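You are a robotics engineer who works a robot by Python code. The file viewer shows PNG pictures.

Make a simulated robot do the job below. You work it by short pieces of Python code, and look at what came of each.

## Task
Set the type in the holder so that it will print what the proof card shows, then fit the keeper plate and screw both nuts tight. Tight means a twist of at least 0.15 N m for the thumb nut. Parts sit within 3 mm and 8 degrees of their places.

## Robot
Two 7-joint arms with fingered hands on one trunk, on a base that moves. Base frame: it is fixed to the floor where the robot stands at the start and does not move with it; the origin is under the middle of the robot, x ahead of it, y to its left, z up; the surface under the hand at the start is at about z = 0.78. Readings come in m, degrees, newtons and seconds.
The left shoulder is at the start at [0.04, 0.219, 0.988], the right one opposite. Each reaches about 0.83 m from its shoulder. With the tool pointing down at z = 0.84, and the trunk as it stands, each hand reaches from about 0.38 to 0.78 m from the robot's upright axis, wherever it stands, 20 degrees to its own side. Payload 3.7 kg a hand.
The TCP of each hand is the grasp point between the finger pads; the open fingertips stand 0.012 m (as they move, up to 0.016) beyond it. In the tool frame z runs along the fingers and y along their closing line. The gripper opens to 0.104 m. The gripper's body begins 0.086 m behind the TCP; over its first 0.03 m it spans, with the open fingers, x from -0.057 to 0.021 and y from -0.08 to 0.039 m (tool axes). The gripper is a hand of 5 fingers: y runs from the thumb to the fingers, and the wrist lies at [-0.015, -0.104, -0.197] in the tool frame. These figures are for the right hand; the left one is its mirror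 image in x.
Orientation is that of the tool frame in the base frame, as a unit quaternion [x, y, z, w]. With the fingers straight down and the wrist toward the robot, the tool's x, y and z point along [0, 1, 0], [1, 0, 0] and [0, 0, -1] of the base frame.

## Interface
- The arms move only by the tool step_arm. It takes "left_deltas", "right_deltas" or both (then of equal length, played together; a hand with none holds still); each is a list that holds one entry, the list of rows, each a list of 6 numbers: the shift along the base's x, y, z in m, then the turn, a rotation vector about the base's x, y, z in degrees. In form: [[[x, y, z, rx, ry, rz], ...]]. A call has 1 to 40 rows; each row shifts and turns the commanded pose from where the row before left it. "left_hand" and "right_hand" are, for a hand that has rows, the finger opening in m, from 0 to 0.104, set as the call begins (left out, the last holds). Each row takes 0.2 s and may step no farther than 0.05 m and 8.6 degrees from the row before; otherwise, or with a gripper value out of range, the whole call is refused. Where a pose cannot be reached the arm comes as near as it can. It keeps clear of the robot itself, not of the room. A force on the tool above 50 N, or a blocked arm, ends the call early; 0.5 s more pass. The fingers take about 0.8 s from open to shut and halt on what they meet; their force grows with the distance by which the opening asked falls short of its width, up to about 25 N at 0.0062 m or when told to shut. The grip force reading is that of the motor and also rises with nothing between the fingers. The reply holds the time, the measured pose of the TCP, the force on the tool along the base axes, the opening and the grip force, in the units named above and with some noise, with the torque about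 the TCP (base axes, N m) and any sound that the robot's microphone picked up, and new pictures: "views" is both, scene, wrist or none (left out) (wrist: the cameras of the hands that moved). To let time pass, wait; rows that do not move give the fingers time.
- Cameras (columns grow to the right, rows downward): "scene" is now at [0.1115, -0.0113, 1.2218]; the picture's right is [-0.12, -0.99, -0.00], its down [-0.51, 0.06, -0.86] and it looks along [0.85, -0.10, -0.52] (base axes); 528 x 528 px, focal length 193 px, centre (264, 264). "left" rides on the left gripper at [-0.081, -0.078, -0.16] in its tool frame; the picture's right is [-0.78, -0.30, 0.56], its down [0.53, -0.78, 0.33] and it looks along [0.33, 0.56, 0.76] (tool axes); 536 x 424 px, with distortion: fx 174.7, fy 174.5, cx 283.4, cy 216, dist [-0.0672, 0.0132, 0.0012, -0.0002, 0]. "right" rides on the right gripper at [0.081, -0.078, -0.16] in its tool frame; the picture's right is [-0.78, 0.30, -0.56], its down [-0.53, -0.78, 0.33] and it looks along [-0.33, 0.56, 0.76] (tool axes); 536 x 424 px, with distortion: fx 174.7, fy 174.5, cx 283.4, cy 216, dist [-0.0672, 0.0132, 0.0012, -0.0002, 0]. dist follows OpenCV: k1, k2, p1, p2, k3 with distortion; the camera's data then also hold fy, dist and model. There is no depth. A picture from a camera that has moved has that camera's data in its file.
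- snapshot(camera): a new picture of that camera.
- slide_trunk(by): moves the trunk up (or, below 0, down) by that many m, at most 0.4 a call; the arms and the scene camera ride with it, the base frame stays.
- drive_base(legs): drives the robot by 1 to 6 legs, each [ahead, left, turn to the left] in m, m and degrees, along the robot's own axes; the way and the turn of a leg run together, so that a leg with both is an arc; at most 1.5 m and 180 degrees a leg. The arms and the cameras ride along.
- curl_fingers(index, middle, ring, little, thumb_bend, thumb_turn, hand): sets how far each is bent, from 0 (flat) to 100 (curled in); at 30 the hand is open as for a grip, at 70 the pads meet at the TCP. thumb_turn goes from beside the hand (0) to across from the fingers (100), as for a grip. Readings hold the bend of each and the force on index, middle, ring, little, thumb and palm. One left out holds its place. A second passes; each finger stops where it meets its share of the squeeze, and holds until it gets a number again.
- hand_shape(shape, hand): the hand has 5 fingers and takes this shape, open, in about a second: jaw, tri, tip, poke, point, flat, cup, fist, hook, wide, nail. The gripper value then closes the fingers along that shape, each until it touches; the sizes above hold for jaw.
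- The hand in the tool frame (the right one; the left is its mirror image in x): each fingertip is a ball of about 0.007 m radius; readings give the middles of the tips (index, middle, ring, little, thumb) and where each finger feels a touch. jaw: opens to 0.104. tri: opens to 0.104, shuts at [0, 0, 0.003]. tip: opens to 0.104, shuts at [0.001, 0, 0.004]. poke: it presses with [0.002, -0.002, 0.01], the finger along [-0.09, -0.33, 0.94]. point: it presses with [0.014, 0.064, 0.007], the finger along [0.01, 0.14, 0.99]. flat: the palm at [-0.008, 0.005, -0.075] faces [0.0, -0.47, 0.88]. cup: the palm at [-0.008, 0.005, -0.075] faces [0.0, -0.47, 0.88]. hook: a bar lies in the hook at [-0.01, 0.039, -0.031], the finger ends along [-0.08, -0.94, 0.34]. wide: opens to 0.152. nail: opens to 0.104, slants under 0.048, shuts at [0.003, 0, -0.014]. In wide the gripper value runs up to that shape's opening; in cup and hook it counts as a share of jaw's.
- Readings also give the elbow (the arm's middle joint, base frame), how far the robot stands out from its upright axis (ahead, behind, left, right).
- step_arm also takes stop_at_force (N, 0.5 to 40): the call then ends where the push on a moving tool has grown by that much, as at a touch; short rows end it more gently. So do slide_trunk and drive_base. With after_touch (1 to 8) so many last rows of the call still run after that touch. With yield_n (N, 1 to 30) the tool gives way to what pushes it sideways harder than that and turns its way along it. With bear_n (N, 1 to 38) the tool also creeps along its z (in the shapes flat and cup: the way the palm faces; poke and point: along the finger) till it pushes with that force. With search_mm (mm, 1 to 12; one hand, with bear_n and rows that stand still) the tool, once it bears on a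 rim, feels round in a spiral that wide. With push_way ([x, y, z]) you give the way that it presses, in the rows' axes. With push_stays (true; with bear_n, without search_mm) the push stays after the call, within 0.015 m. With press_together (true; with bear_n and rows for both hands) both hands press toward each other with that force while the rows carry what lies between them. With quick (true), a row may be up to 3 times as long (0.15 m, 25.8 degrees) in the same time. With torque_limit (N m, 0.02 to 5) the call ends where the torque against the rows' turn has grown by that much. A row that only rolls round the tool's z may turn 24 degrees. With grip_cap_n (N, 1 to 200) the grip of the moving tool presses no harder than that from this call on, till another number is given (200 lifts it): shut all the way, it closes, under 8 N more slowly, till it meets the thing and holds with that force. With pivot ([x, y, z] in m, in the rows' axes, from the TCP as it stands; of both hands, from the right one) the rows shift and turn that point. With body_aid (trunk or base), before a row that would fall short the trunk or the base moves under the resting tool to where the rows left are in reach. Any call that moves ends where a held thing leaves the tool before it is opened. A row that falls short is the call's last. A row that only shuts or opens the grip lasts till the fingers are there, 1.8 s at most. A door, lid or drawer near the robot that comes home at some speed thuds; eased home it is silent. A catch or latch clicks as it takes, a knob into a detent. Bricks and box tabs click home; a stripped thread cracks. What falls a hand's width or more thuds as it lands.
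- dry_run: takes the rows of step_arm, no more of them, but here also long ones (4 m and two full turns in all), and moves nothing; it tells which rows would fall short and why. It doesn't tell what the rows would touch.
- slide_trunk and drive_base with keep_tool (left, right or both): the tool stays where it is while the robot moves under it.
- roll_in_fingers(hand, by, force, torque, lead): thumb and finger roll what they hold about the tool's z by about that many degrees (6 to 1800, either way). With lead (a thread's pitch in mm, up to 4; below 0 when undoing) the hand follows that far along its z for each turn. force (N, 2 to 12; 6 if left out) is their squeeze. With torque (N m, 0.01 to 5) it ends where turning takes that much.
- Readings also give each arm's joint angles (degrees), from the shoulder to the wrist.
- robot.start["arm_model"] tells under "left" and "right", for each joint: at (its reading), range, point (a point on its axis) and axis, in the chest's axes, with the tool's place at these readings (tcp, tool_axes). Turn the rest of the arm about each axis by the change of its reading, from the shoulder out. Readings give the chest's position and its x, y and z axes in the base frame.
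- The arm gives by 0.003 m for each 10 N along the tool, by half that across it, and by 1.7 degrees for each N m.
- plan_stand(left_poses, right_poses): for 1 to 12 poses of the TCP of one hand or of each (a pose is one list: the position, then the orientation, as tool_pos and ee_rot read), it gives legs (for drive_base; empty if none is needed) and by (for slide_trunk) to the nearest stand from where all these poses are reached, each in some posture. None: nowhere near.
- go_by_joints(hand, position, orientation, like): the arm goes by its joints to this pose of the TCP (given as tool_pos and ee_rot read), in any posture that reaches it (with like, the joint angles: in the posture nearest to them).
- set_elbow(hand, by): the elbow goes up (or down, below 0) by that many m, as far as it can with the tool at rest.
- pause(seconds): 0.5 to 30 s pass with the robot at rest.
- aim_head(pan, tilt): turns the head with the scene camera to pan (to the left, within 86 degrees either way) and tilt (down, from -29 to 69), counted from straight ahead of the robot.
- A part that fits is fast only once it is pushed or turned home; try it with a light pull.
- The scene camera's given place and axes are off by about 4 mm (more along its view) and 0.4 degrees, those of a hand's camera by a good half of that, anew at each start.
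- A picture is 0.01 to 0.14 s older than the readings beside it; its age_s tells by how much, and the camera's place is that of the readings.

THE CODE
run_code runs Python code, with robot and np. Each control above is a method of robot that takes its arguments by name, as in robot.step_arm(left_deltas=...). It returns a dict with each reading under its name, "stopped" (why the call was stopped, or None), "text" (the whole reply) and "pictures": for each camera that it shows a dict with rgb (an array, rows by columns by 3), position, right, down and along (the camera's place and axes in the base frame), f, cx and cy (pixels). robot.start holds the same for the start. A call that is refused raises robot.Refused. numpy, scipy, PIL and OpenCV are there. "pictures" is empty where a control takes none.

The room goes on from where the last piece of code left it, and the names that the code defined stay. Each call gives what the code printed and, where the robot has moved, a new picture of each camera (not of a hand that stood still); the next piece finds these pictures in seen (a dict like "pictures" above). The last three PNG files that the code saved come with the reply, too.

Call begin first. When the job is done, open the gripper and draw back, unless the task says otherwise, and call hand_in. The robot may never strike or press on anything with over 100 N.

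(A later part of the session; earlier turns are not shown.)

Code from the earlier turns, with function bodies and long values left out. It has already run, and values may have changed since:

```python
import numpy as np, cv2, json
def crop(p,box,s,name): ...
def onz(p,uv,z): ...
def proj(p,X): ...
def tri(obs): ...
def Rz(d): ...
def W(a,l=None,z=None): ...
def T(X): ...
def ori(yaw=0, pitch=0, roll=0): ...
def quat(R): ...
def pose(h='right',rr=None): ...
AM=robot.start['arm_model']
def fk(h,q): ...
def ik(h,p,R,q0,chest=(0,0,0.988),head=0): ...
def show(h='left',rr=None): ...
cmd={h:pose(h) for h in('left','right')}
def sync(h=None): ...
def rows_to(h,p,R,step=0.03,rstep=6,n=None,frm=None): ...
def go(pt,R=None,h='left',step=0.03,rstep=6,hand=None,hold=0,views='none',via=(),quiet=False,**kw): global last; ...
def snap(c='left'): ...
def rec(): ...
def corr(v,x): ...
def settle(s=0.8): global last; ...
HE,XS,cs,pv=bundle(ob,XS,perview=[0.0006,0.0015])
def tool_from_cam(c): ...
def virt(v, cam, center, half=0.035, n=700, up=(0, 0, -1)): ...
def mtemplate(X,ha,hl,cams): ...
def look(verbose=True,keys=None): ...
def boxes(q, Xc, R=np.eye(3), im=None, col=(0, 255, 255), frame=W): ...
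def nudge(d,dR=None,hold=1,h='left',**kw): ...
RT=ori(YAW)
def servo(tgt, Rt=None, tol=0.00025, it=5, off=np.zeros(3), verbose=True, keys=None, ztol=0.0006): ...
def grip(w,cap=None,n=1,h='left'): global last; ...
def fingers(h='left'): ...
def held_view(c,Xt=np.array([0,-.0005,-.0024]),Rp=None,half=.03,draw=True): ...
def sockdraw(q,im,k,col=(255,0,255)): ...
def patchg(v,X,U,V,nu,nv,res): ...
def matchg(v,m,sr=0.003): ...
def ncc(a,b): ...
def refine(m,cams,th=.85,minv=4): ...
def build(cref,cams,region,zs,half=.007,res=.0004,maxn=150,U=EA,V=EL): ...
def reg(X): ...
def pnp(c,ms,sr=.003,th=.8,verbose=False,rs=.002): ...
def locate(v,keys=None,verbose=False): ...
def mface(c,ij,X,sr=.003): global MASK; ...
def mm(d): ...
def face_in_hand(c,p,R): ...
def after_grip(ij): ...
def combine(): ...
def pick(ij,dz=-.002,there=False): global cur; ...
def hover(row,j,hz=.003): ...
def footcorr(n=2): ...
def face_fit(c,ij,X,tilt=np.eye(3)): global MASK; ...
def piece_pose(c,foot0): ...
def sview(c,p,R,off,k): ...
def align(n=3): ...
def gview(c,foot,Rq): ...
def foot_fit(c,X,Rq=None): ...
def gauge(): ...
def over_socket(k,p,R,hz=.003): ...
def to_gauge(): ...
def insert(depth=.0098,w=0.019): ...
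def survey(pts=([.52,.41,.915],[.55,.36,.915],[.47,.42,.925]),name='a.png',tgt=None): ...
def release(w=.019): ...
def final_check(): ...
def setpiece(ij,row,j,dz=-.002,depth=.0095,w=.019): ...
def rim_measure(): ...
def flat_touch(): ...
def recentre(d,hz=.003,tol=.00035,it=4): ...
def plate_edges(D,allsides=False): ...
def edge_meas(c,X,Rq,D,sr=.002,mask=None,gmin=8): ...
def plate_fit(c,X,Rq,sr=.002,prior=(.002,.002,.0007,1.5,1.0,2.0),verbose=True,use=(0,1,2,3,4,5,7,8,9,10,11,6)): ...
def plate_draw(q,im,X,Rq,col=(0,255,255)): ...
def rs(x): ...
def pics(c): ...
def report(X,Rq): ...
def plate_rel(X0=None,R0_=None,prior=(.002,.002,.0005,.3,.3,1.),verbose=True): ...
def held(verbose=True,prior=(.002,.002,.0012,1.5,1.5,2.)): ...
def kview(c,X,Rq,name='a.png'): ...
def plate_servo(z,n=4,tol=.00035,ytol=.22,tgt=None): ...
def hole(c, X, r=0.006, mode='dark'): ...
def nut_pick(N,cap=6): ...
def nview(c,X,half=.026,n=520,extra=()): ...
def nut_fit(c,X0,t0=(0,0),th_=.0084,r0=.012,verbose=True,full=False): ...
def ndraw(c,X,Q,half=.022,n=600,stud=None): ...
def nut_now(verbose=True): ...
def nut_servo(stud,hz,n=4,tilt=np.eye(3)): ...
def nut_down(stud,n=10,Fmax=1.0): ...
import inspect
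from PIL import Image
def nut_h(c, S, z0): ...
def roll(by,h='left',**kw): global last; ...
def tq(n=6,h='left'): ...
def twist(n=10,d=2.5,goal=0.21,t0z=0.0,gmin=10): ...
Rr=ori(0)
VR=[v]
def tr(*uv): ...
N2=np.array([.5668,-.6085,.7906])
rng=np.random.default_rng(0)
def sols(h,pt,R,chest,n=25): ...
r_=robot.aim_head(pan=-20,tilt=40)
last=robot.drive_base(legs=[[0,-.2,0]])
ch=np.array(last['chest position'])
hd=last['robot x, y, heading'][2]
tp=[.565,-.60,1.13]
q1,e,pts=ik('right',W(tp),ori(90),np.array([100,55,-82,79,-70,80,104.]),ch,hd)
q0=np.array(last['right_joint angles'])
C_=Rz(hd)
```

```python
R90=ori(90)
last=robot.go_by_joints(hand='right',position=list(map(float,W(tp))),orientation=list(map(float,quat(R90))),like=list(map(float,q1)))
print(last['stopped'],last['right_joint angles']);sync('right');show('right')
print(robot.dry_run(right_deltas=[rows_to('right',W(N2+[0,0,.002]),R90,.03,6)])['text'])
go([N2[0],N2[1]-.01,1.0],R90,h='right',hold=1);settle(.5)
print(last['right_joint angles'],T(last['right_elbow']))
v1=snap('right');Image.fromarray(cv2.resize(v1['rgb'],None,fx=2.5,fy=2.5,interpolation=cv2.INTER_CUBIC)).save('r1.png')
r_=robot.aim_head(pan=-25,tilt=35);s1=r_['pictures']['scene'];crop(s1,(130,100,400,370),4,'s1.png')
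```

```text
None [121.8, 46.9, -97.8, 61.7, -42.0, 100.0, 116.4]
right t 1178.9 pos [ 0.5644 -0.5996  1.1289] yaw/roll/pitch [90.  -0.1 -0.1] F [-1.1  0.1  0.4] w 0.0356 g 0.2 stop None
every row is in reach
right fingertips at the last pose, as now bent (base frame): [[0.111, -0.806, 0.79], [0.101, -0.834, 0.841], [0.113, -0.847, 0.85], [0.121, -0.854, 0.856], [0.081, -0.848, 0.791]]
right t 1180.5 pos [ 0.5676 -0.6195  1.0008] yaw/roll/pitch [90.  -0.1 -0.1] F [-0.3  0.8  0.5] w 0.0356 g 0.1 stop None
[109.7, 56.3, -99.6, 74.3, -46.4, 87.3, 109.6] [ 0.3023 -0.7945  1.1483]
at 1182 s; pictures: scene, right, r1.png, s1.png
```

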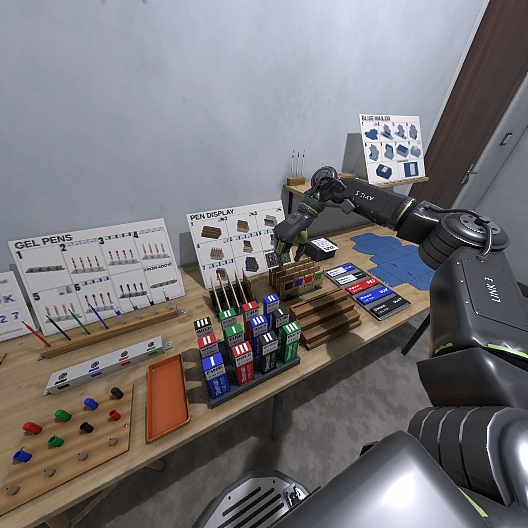

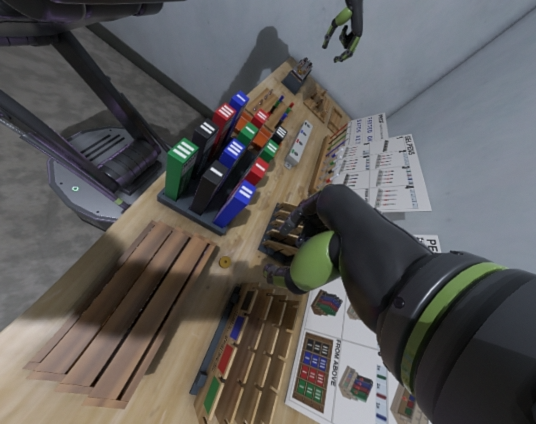

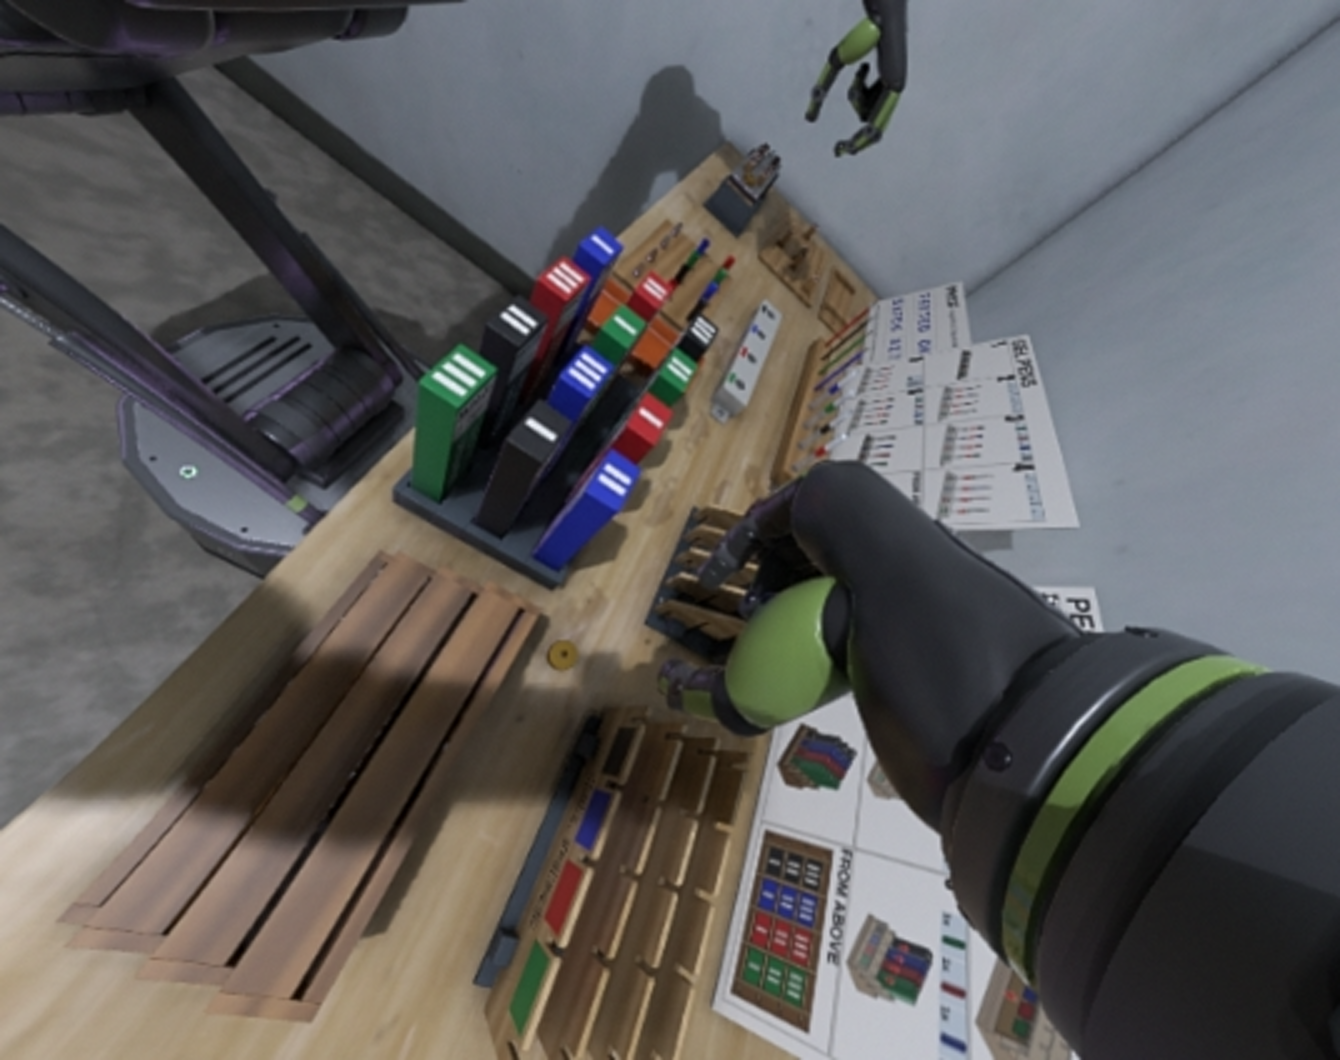

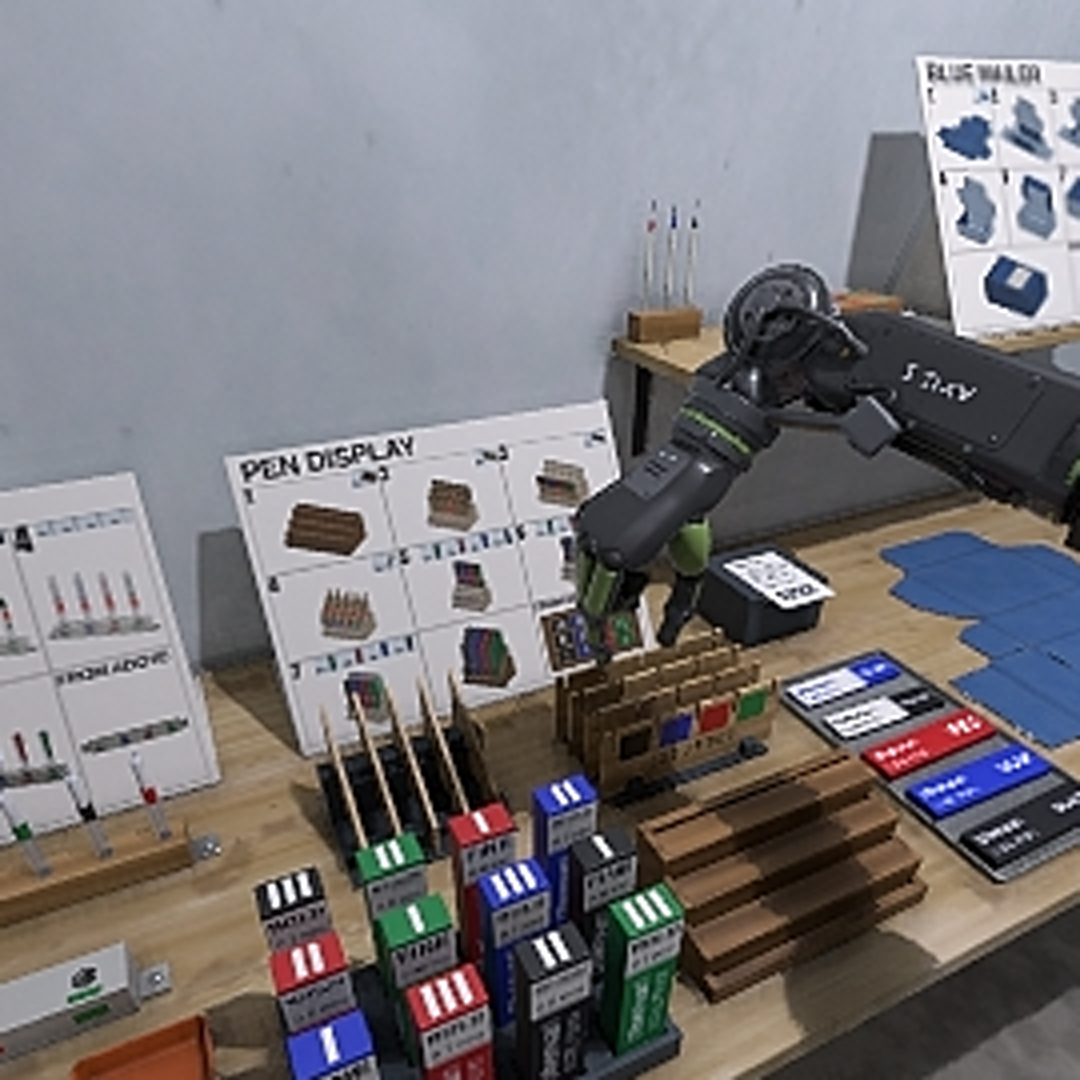

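```python
go([N2[0]+.01,N2[1]-.03,.93],R90,h='right',hold=1,step=.02,stop_at_force=4);settle(.5)
v2=snap('right');crop(v2,(170,170,370,370),6,'r2.png');crop(v1,(170,170,370,370),6,'r1.png')
print(last['right_joint angles'],T(last['right_elbow']))
```

```text
right t 1185.3 pos [ 0.5776 -0.6405  0.9308] yaw/roll/pitch [90.  0. -0.] F [ 0.3 -0.5 -0.6] w 0.0356 g 0.0 stop None
[101.7, 57.6, -100.5, 72.6, -47.9, 82.5, 102.1] [ 0.3028 -0.7987  1.1202]
at 1186 s; pictures: scene, right, r2.png, r1.png
```

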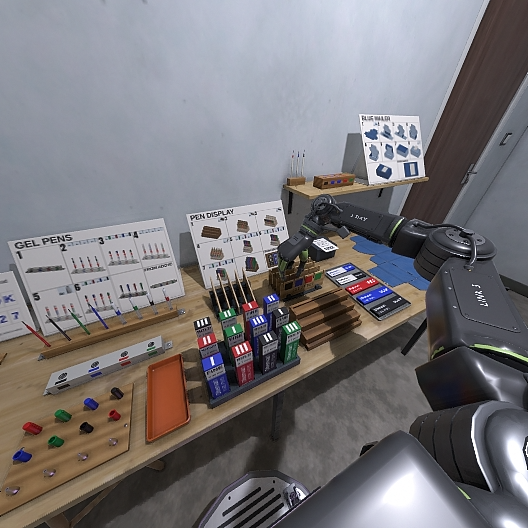

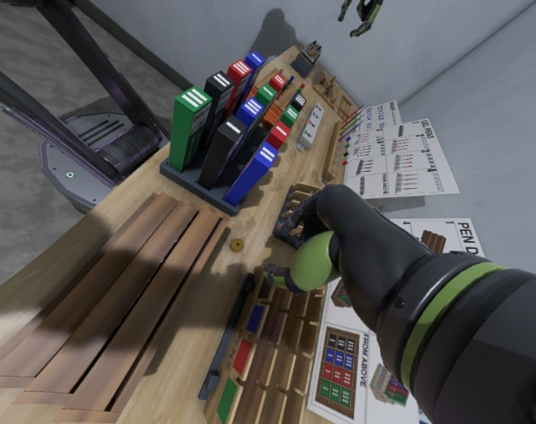

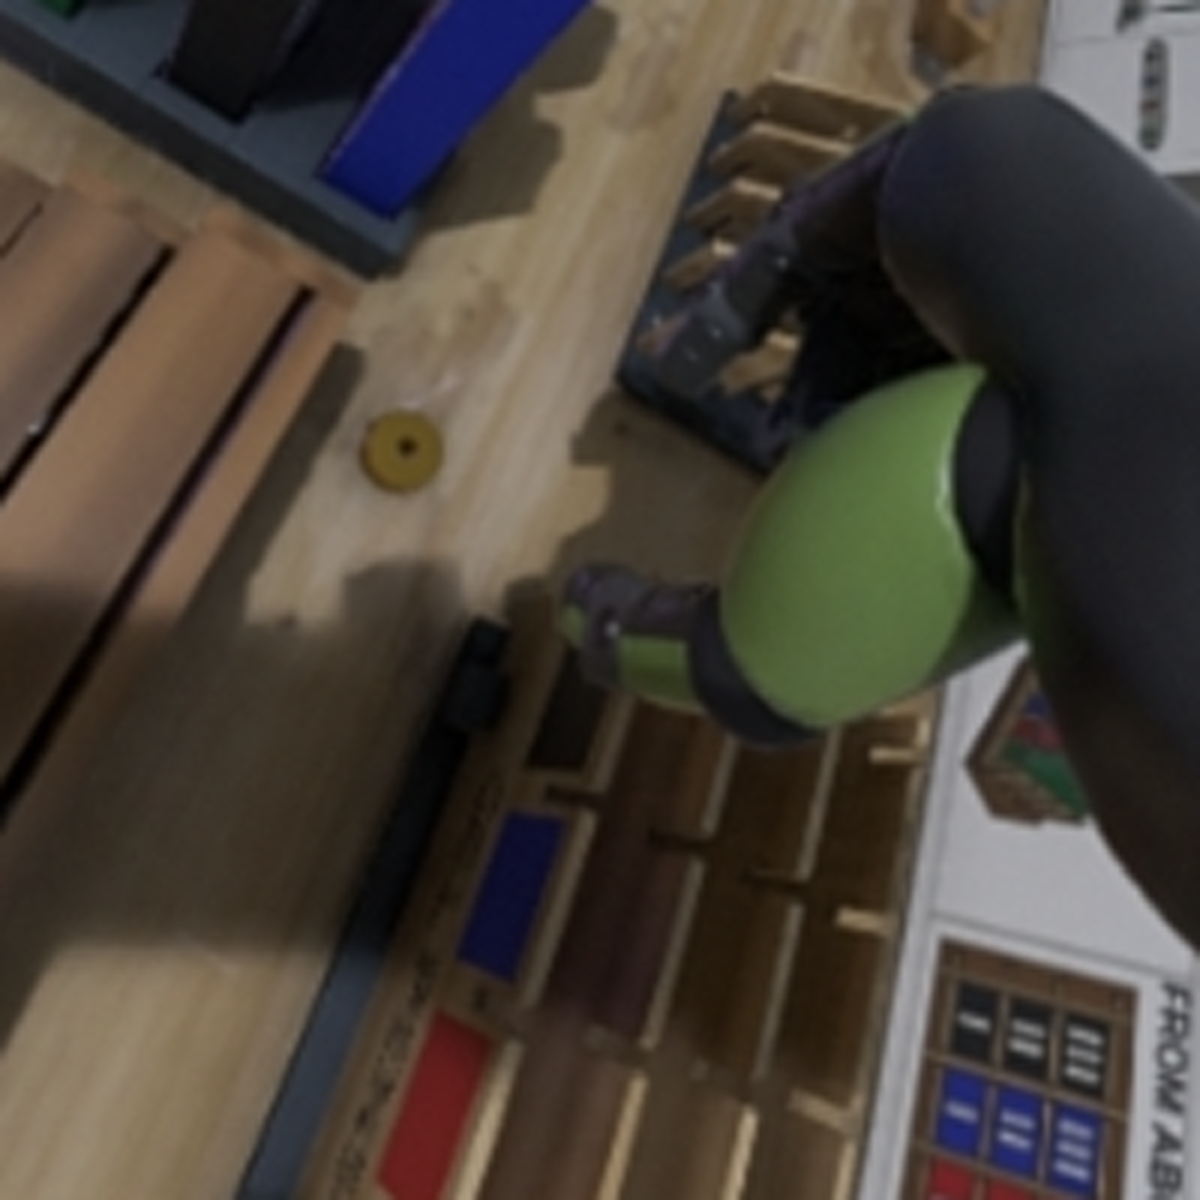

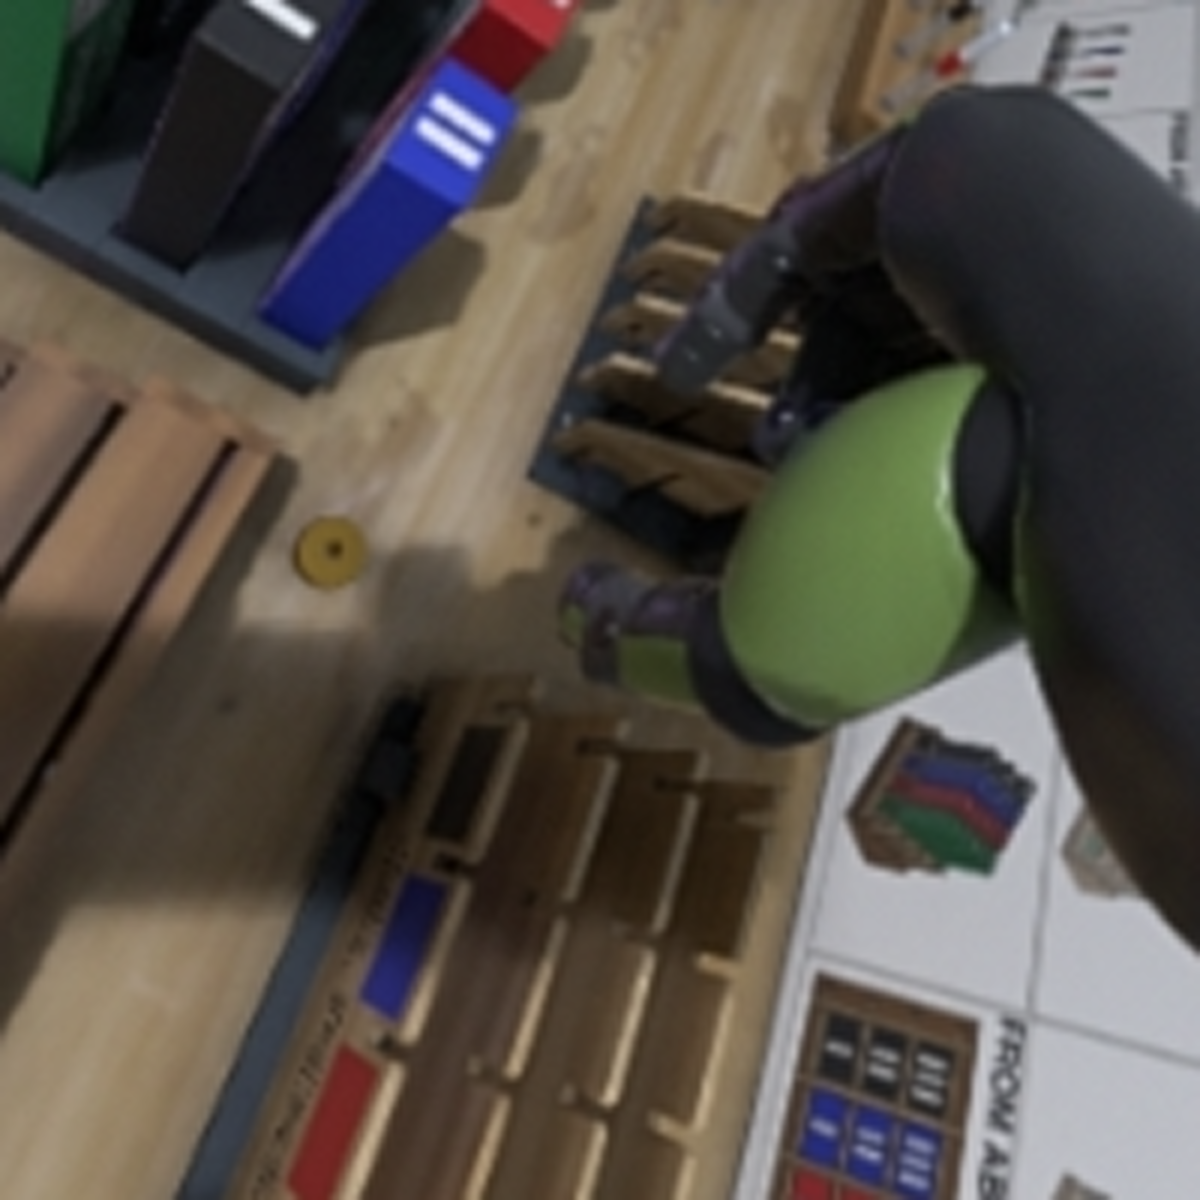

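```python
def u6(u): return (np.array(u)+.5)/6-.5+170
def tr2(a,b):
    X_,e=tri([(v1,u6(a)),(v2,u6(b))]);return T(X_).round(4),np.round(e,1)
for k,u in {'notch1':((468,876),(592,815)),'notch2':((402,1068),(517,1047)),'blue label':((410,872),(513,813)),'nut':((335,549),(407,446)),'steps':((275,450),(355,298)),'rack':((308,392),(372,280)),'divL base':((530,473),(618,380))}.items(): print(k,*tr2(*u))
X_=tr2((468,876),(592,815))[0]
print('card end',T(onz(v1,u6((540,680)),X_[2])))
for v_ in(v1,v2):
    print(hole(v_,N2+[0,-.001,0]))
X_,e=tri([(v1,u6((335,549))),(v2,u6((407,446))),(VR[2],(np.array((532,701))+.5)/2.5-.5),(VR[3],(np.array((589,755))+.5)/2.5-.5)]);print(T(X_),e)
```

```text
notch1 [ 0.6202 -0.6876  0.8671] [0.3 0.3]
notch2 [ 0.6261 -0.7337  0.8575] [0.2 0.3]
blue label [ 0.6147 -0.6911  0.8403] [0.1 0.1]
nut [ 0.5607 -0.6112  0.8036] [0.1 0.1]
steps [ 0.5199 -0.6111  0.8697] [0.2 0.2]
rack [ 0.5307 -0.5598  0.7793] [0.2 0.2]
divL base [ 0.6189 -0.5483  0.7902] [0.2 0.2]
card end [[ 0.6193 -0.6333  0.8671]]
(array([ 0.5635, -0.6082,  0.7906]), np.float32(0.005506907))
(array([ 0.5635, -0.6065,  0.7906]), np.float32(0.0054549947))
[ 0.5644 -0.6081  0.793 ] [0.6589142227694708, 0.9586054061759229, 0.8641073629753164, 0.5026418467429637]
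at 1186 s; pictures: none, as the robot has not moved
```

```python
for v_ in VR[1:]: print(hole(v_,N2)[0])
N2=np.array([.5645,-.6078,.7906])
go([N2[0]+.002,N2[1],.93],R90,h='right',hold=1,step=.01,stop_at_force=3)
go([N2[0],N2[1],.865],R90,h='right',hold=1,step=.008,stop_at_force=2);assert not last['stopped']
go([N2[0],N2[1],.822],R90,h='right',hold=1,step=.006,stop_at_force=2);settle(.6)
def rview(N,name='r1.png',half=.04):
    v=snap('right');X_,dm=hole(v,N);p_,R_=pose('right')
    q=virt(v,v,W(X_+[0,0,.008]),half=half,n=700,up=(0,0,1));im=np.clip(q['rgb']*1.5,0,255).astype(np.uint8);raw=im.copy()
    th=np.linspace(0,2*np.pi,40)
    for r_ in(.012,.003): cv2.polylines(im,[(proj(q,W(X_+np.c_[r_*np.cos(th),r_*np.sin(th),0*th]))*8).astype(np.int32)],True,(0,255,255),1,cv2.LINE_AA,3)
    for k in(0,4):
        B=p_+R_@np.array(last['right_fingertips'][k]);u=proj(q,B)[0];rr=q['f']*.007/np.linalg.norm(B-q['position'])
        cv2.circle(im,tuple(int(x) for x in u),int(rr),(255,0,255),1,cv2.LINE_AA)
    Image.fromarray(np.hstack([im,raw])).save(name)
    print('  hole',X_.round(4),'d',mm(dm),'tcp',T(p_).round(4),'in tool',mm(R_.T@(W(X_)-p_)))
    return v,X_
v3,X2=rview(N2);fingers('right')
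crop(snap('scene'),(200,200,380,380),6,'s1.png')
```

```text
[ 0.5677 -0.6085  0.7906]
[ 0.5659 -0.6092  0.7906]
[ 0.566  -0.61    0.7906]
right t 1187.6 pos [ 0.5664 -0.6087  0.9328] yaw/roll/pitch [89.9  0.5  0.1] F [-0.3 -0.2  0.4] w 0.0356 g 0.1 stop None
right t 1190.7 pos [ 0.5638 -0.6083  0.8654] yaw/roll/pitch [89.9  0.5  0.1] F [ 0.3 -0.1  0. ] w 0.0356 g 0.0 stop None
right t 1193.0 pos [ 0.5645 -0.6087  0.8218] yaw/roll/pitch [89.9  0.5  0.1] F [-1.1 -0.4  0. ] w 0.0356 g 0.0 stop None
  hole [ 0.5616 -0.6069  0.7906] d 5.06 tcp [ 0.5648 -0.6087  0.8221] in tool [ 2.88  1.74 31.53]
  w 0.0356 g 0.0 ff [0.0, 0.1, 0.0, 0.1, 0.0, 0.0] tips [0.0001, 0.0249, 0.0038] [-0.0006, -0.0272, 0.0024] F [-0.  -0.3  0.7] {}
at 1194 s; pictures: scene, right, r1.png, s1.png
```

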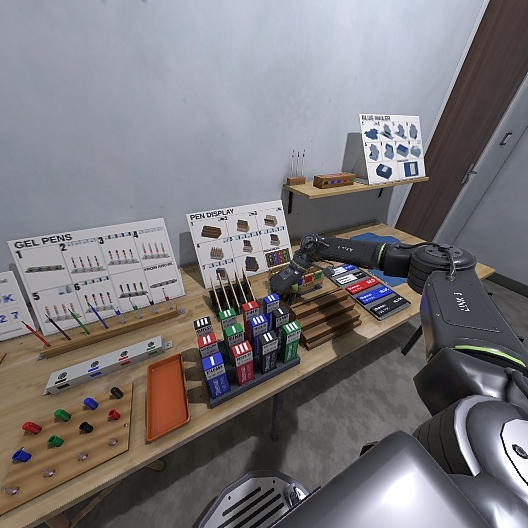

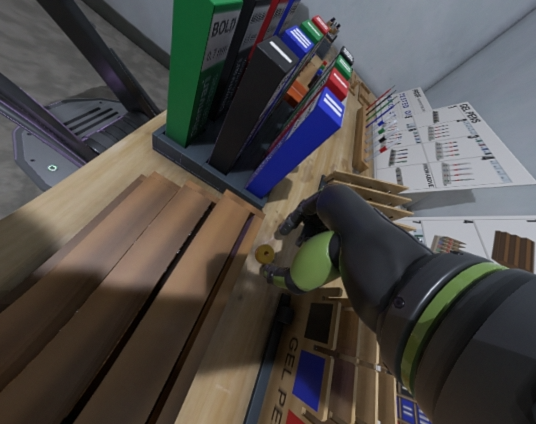

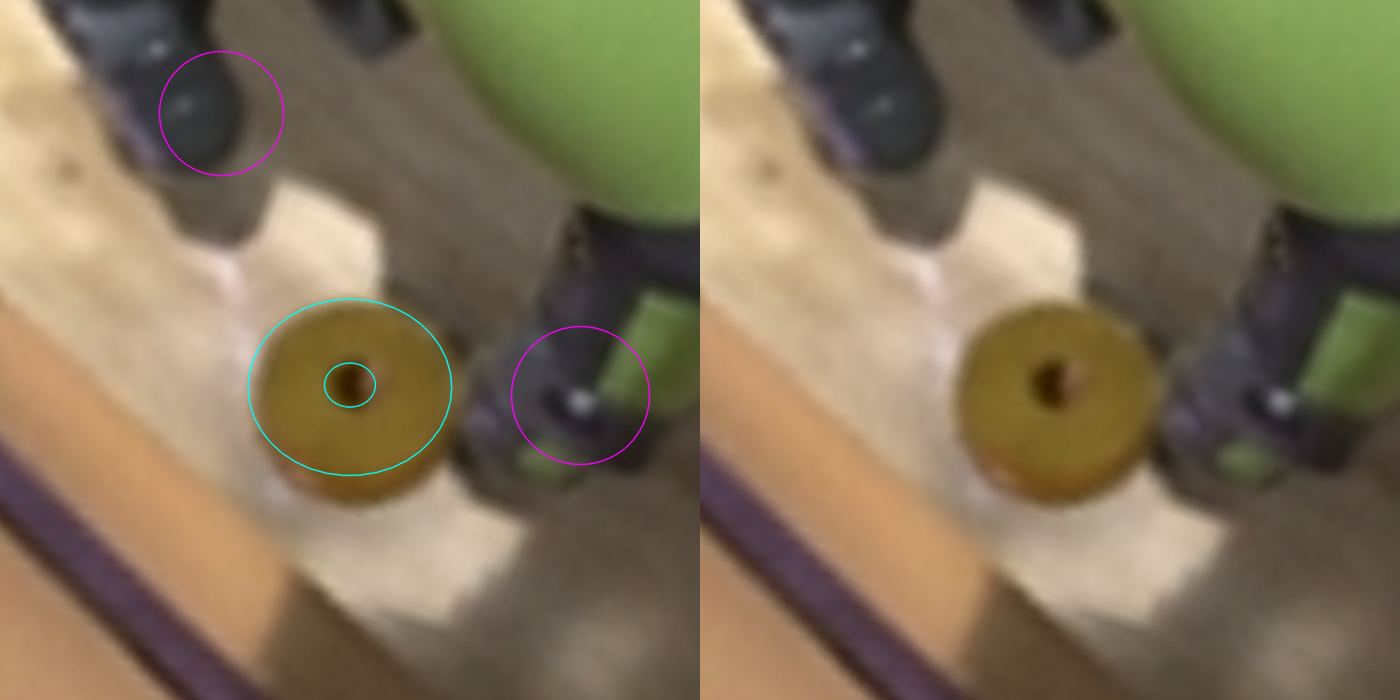

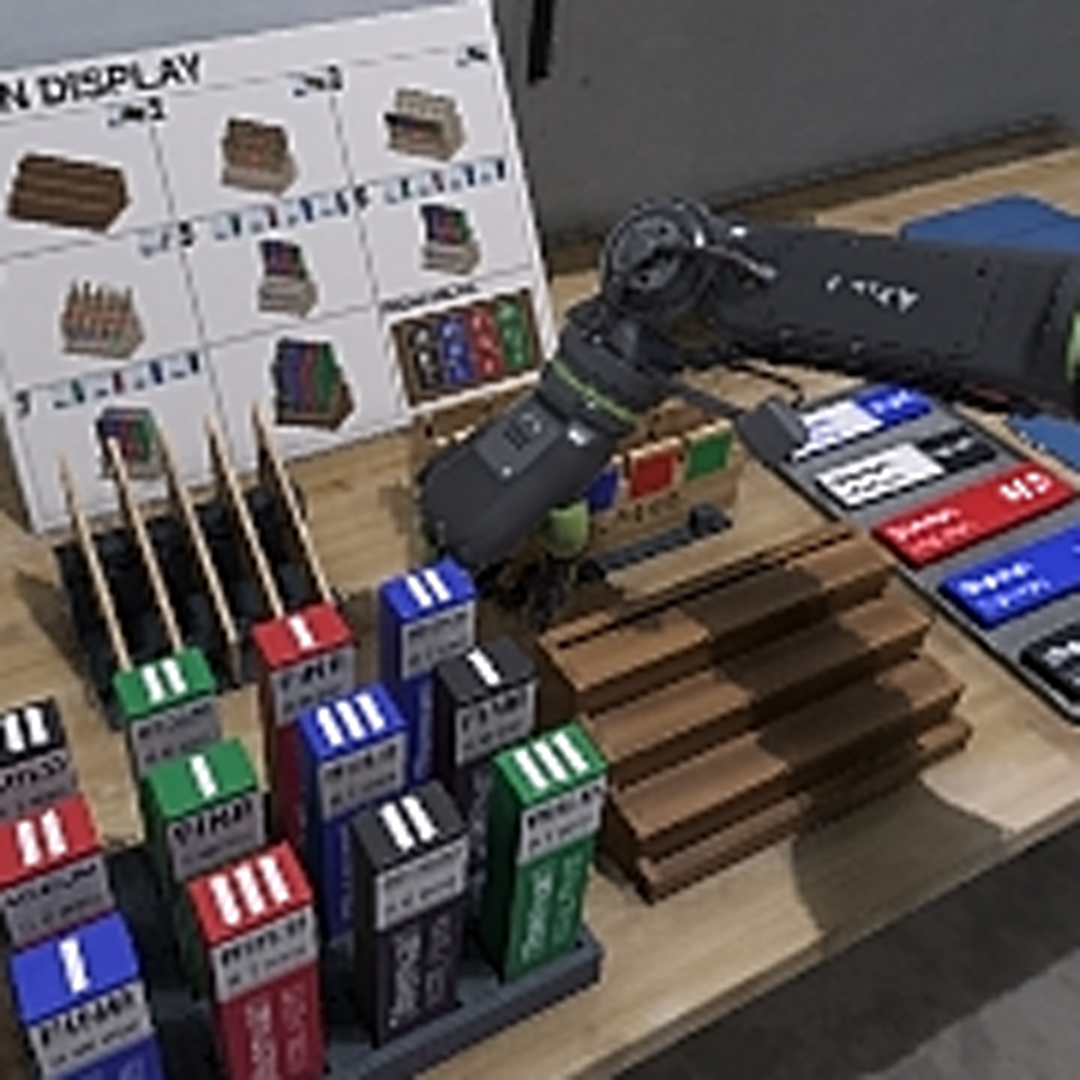

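```python
go([.5642,-.6092,.7965],R90,h='right',hold=1,step=.004,stop_at_force=2);settle(.6)
v3,X2=rview(X2);fingers('right');print(T(last['right_mean force']).round(1))
# reference: same view with the calibrated left camera, mirrored
last=robot.hand_shape(shape='tip',hand='left');grip(.037);settle(.5)
vL=snap('left');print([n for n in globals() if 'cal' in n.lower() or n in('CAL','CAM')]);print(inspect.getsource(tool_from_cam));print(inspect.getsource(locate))
```

```text
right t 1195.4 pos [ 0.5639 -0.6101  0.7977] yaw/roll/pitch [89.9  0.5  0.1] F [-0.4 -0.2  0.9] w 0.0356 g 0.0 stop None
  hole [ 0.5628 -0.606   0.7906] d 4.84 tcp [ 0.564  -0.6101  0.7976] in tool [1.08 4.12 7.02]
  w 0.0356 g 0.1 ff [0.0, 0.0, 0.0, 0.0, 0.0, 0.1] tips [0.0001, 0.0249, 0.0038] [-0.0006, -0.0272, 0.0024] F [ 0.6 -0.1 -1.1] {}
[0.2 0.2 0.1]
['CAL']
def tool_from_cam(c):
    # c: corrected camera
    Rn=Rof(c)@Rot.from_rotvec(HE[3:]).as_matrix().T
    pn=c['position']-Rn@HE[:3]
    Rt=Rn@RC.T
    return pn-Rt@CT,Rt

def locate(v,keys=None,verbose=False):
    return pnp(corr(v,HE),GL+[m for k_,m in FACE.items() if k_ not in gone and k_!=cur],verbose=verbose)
at 1200 s; pictures: scene, right, r1.png
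```

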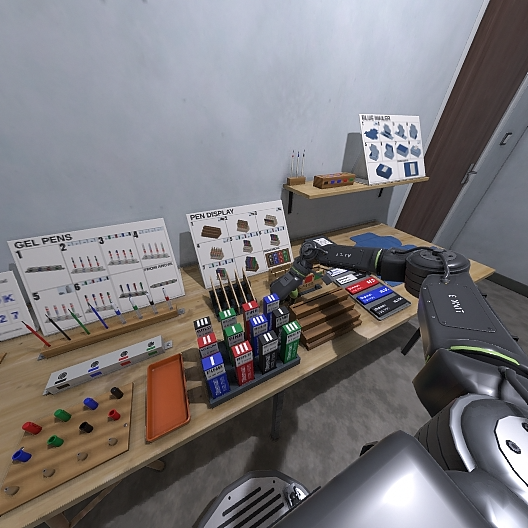

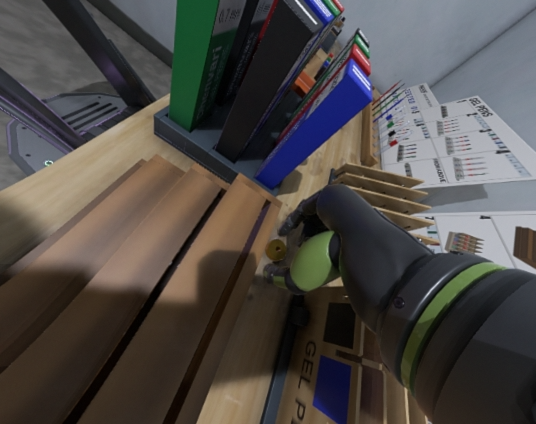

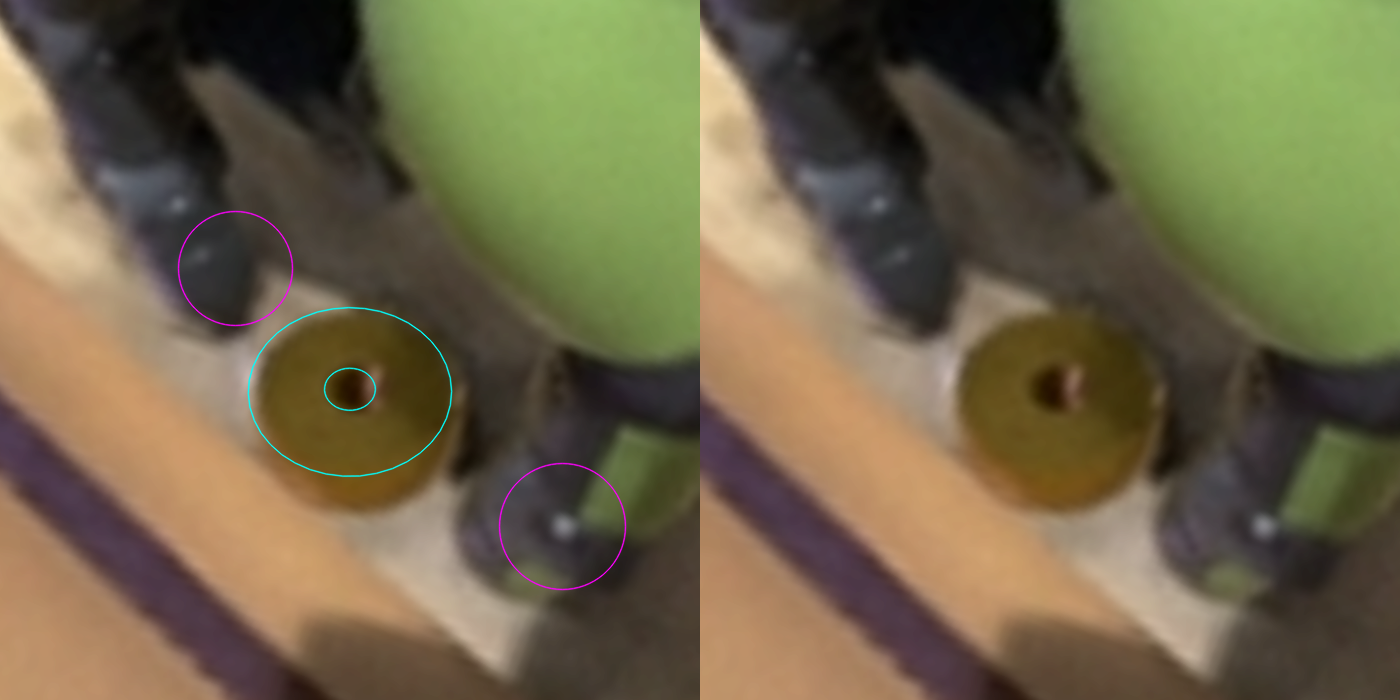

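```python
cL=corr(vL,HE);pL,RL=tool_from_cam(cL);pR,RR=pose('right')
v3=snap('right')
def toolcam(c,p_,R_,mirror=False):
    d=dict(c);d['position']=R_.T@(np.array(c['position'])-p_)
    for k in('right','down','along'): d[k]=R_.T@np.array(c[k])
    return d
tL=toolcam(cL,pL,RL);tR=toolcam(v3,pR,RR)
qL=virt(tL,tL,[0,0,.003],half=.04,n=700,up=(0,0,-1));qR=virt(tR,tR,[0,0,.003],half=.04,n=700,up=(0,0,-1))
A_=np.clip(qL['rgb']*1.6,0,255).astype(np.uint8);B_=np.clip(qR['rgb']*1.6,0,255).astype(np.uint8)
for im,q,h in((A_,qL,'left'),(B_,qR,'right')):
    for k in(0,4):
        B=np.array(last[h+'_fingertips'][k]);u=proj(q,B)[0];rr=q['f']*.007/np.linalg.norm(B-q['position'])
        cv2.circle(im,tuple(int(x) for x in u),int(rr),(255,0,255),1,cv2.LINE_AA)
print(last['left_fingertips'][::4],last['right_fingertips'][::4])
Image.fromarray(np.hstack([A_[:,::-1],B_])).save('r1.png')
```

```text
[[-0.0014, 0.0252, 0.0042], [0.0004, -0.0272, 0.0021]] [[0.0001, 0.0249, 0.0038], [-0.0006, -0.0272, 0.0024]]
at 1200 s; pictures: r1.png
```

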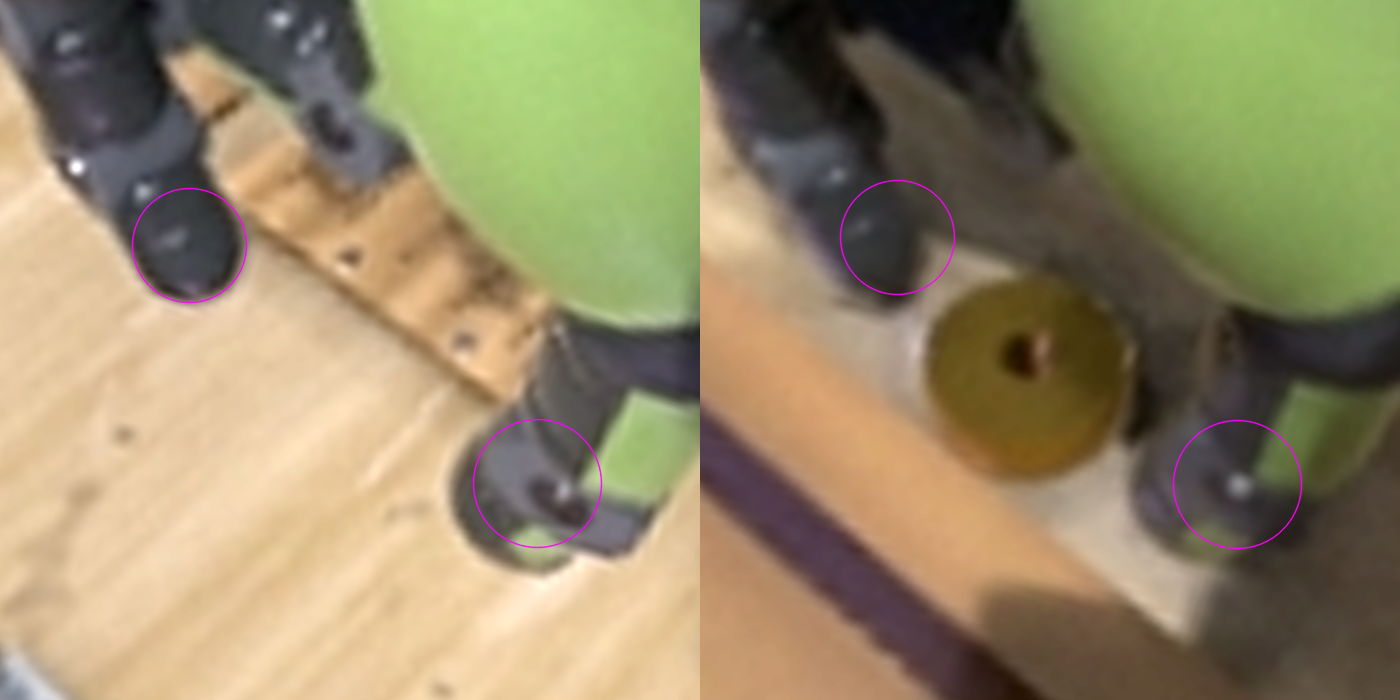

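```python
def rtool(uv,z):
    # tool-frame point of a pixel in the standard virtual view of the right camera
    return onz(qR,np.array(uv,float)+[20,3],z)[0]
zt=T(pR)[2]-.7906
n_=rtool((329,355),zt);print('nut in tool',mm(n_))
d=T(RR@np.r_[n_[:2]-[0,-.001],0]);print(mm(d))
nudge([d[0],d[1],0],h='right',hold=1)
nudge([0,0,-.0045],h='right',step=.001,stop_at_force=1.5);print(last['stopped']);settle(.6);show('right');fingers('right');print(T(last['right_mean force']))
def rstd(name='r1.png'):
    global qR
    v=snap('right');pR,RR=pose('right');tR=toolcam(v,pR,RR);qR=virt(tR,tR,[0,0,.003],half=.04,n=700,up=(0,0,-1))
    im=np.clip(qR['rgb']*1.7,0,255).astype(np.uint8);raw=im.copy();th=np.linspace(0,2*np.pi,40)
    for r_,z in((.012,.002),(.003,.002),(.012,.0104)):
        cv2.polylines(im,[((proj(qR,np.c_[r_*np.cos(th),r_*np.sin(th)-.001,z+0*th])-[20,3])*8).astype(np.int32)],True,(0,255,255),1,cv2.LINE_AA,3)
    Image.fromarray(np.hstack([im,raw])).save(name);return v
v3=rstd()
```

```text
nut in tool [-1.14  1.14  7.1 ]
[ 1.14  2.14 -0.01]
None
right t 1202.3 pos [ 0.5653 -0.6076  0.7936] yaw/roll/pitch [89.9  0.5  0.1] F [-0.6  0.  -0.2] w 0.0356 g 0.1 stop None
  w 0.0356 g 0.1 ff [0.0, 0.0, 0.0, 0.0, 0.0, 0.1] tips [0.0001, 0.0249, 0.0038] [-0.0006, -0.0272, 0.0024] F [-0.6  0.  -0.2] {}
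[-0.2304 -0.2437 -0.26  ]
at 1202 s; pictures: scene, right, r1.png
```

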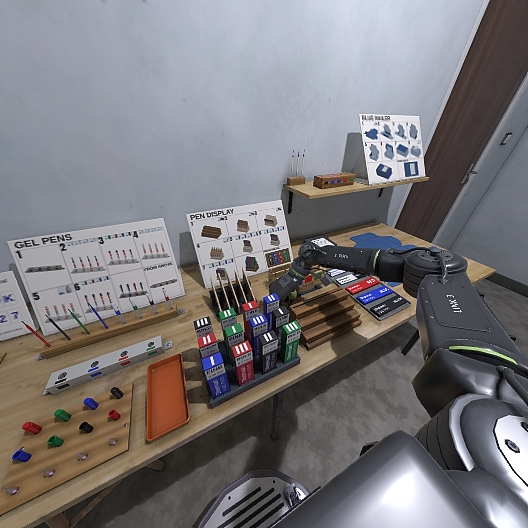

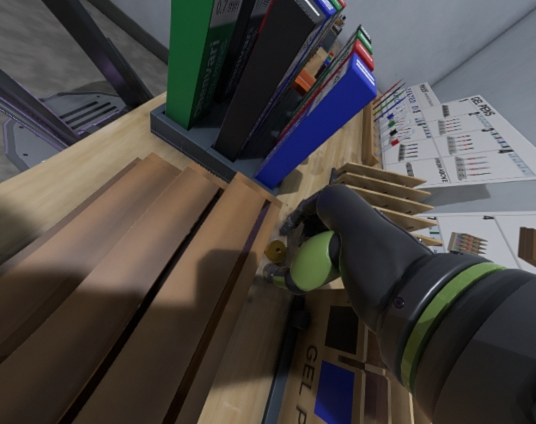

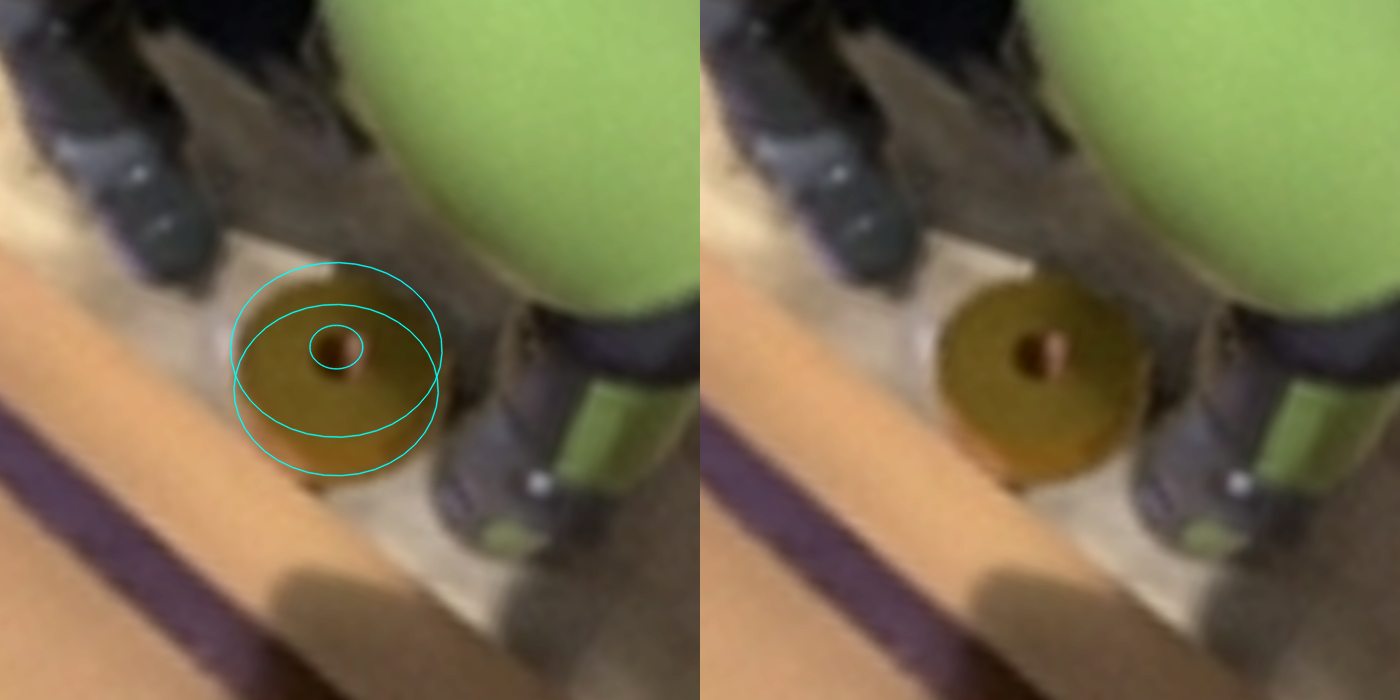

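```python
nudge([0,-.0005,-.0013],h='right',step=.0007,stop_at_force=1.5);print(last['stopped']);settle(.6);show('right');fingers('right')
grip(0.0,cap=6,h='right');settle(1.0);fingers('right')
assert last['right_gripper_width']>.015
nudge([0,0,.012],h='right',step=.003,stop_at_force=3);print(last['stopped']);settle(.6);fingers('right')
v3=rstd()
```

```text
None
right t 1203.7 pos [ 0.5652 -0.6078  0.7922] yaw/roll/pitch [89.9  0.5  0.1] F [-0.8  0.4 -0.4] w 0.0384 g 0.1 stop None
  w 0.0384 g 0.1 ff [0.0, 0.0, 0.0, 0.1, 0.7, 0.0] tips [0.0008, 0.0253, 0.0032] [-0.0006, -0.0272, 0.0024] F [-0.8  0.4 -0.4] {'right_touch': [None, None, None, None, [0.0037, -0.0305, 0.0122]]}
  w 0.02 g 5.9 ff [6.4, 0.1, 0.0, 0.1, 6.3, 0.1] tips [-0.0004, 0.0172, 0.0045] [0.0002, -0.0185, 0.003] F [ 0.5  0.1 -0.5] {'right_touch': [[0.001, 0.012, 0.0039], None, None, None, [0.0003, -0.0129, 0.0029]]}
None
  w 0.02 g 5.9 ff [5.9, 0.1, 0.0, 0.0, 5.8, 0.0] tips [-0.0004, 0.0172, 0.0045] [0.0006, -0.0185, 0.0032] F [ 0.5  1.1 -0.3] {'right_touch': [[0.0013, 0.0114, 0.0038], None, None, None, [-0.0002, -0.013, 0.0031]]}
at 1208 s; pictures: scene, right, r1.png
```

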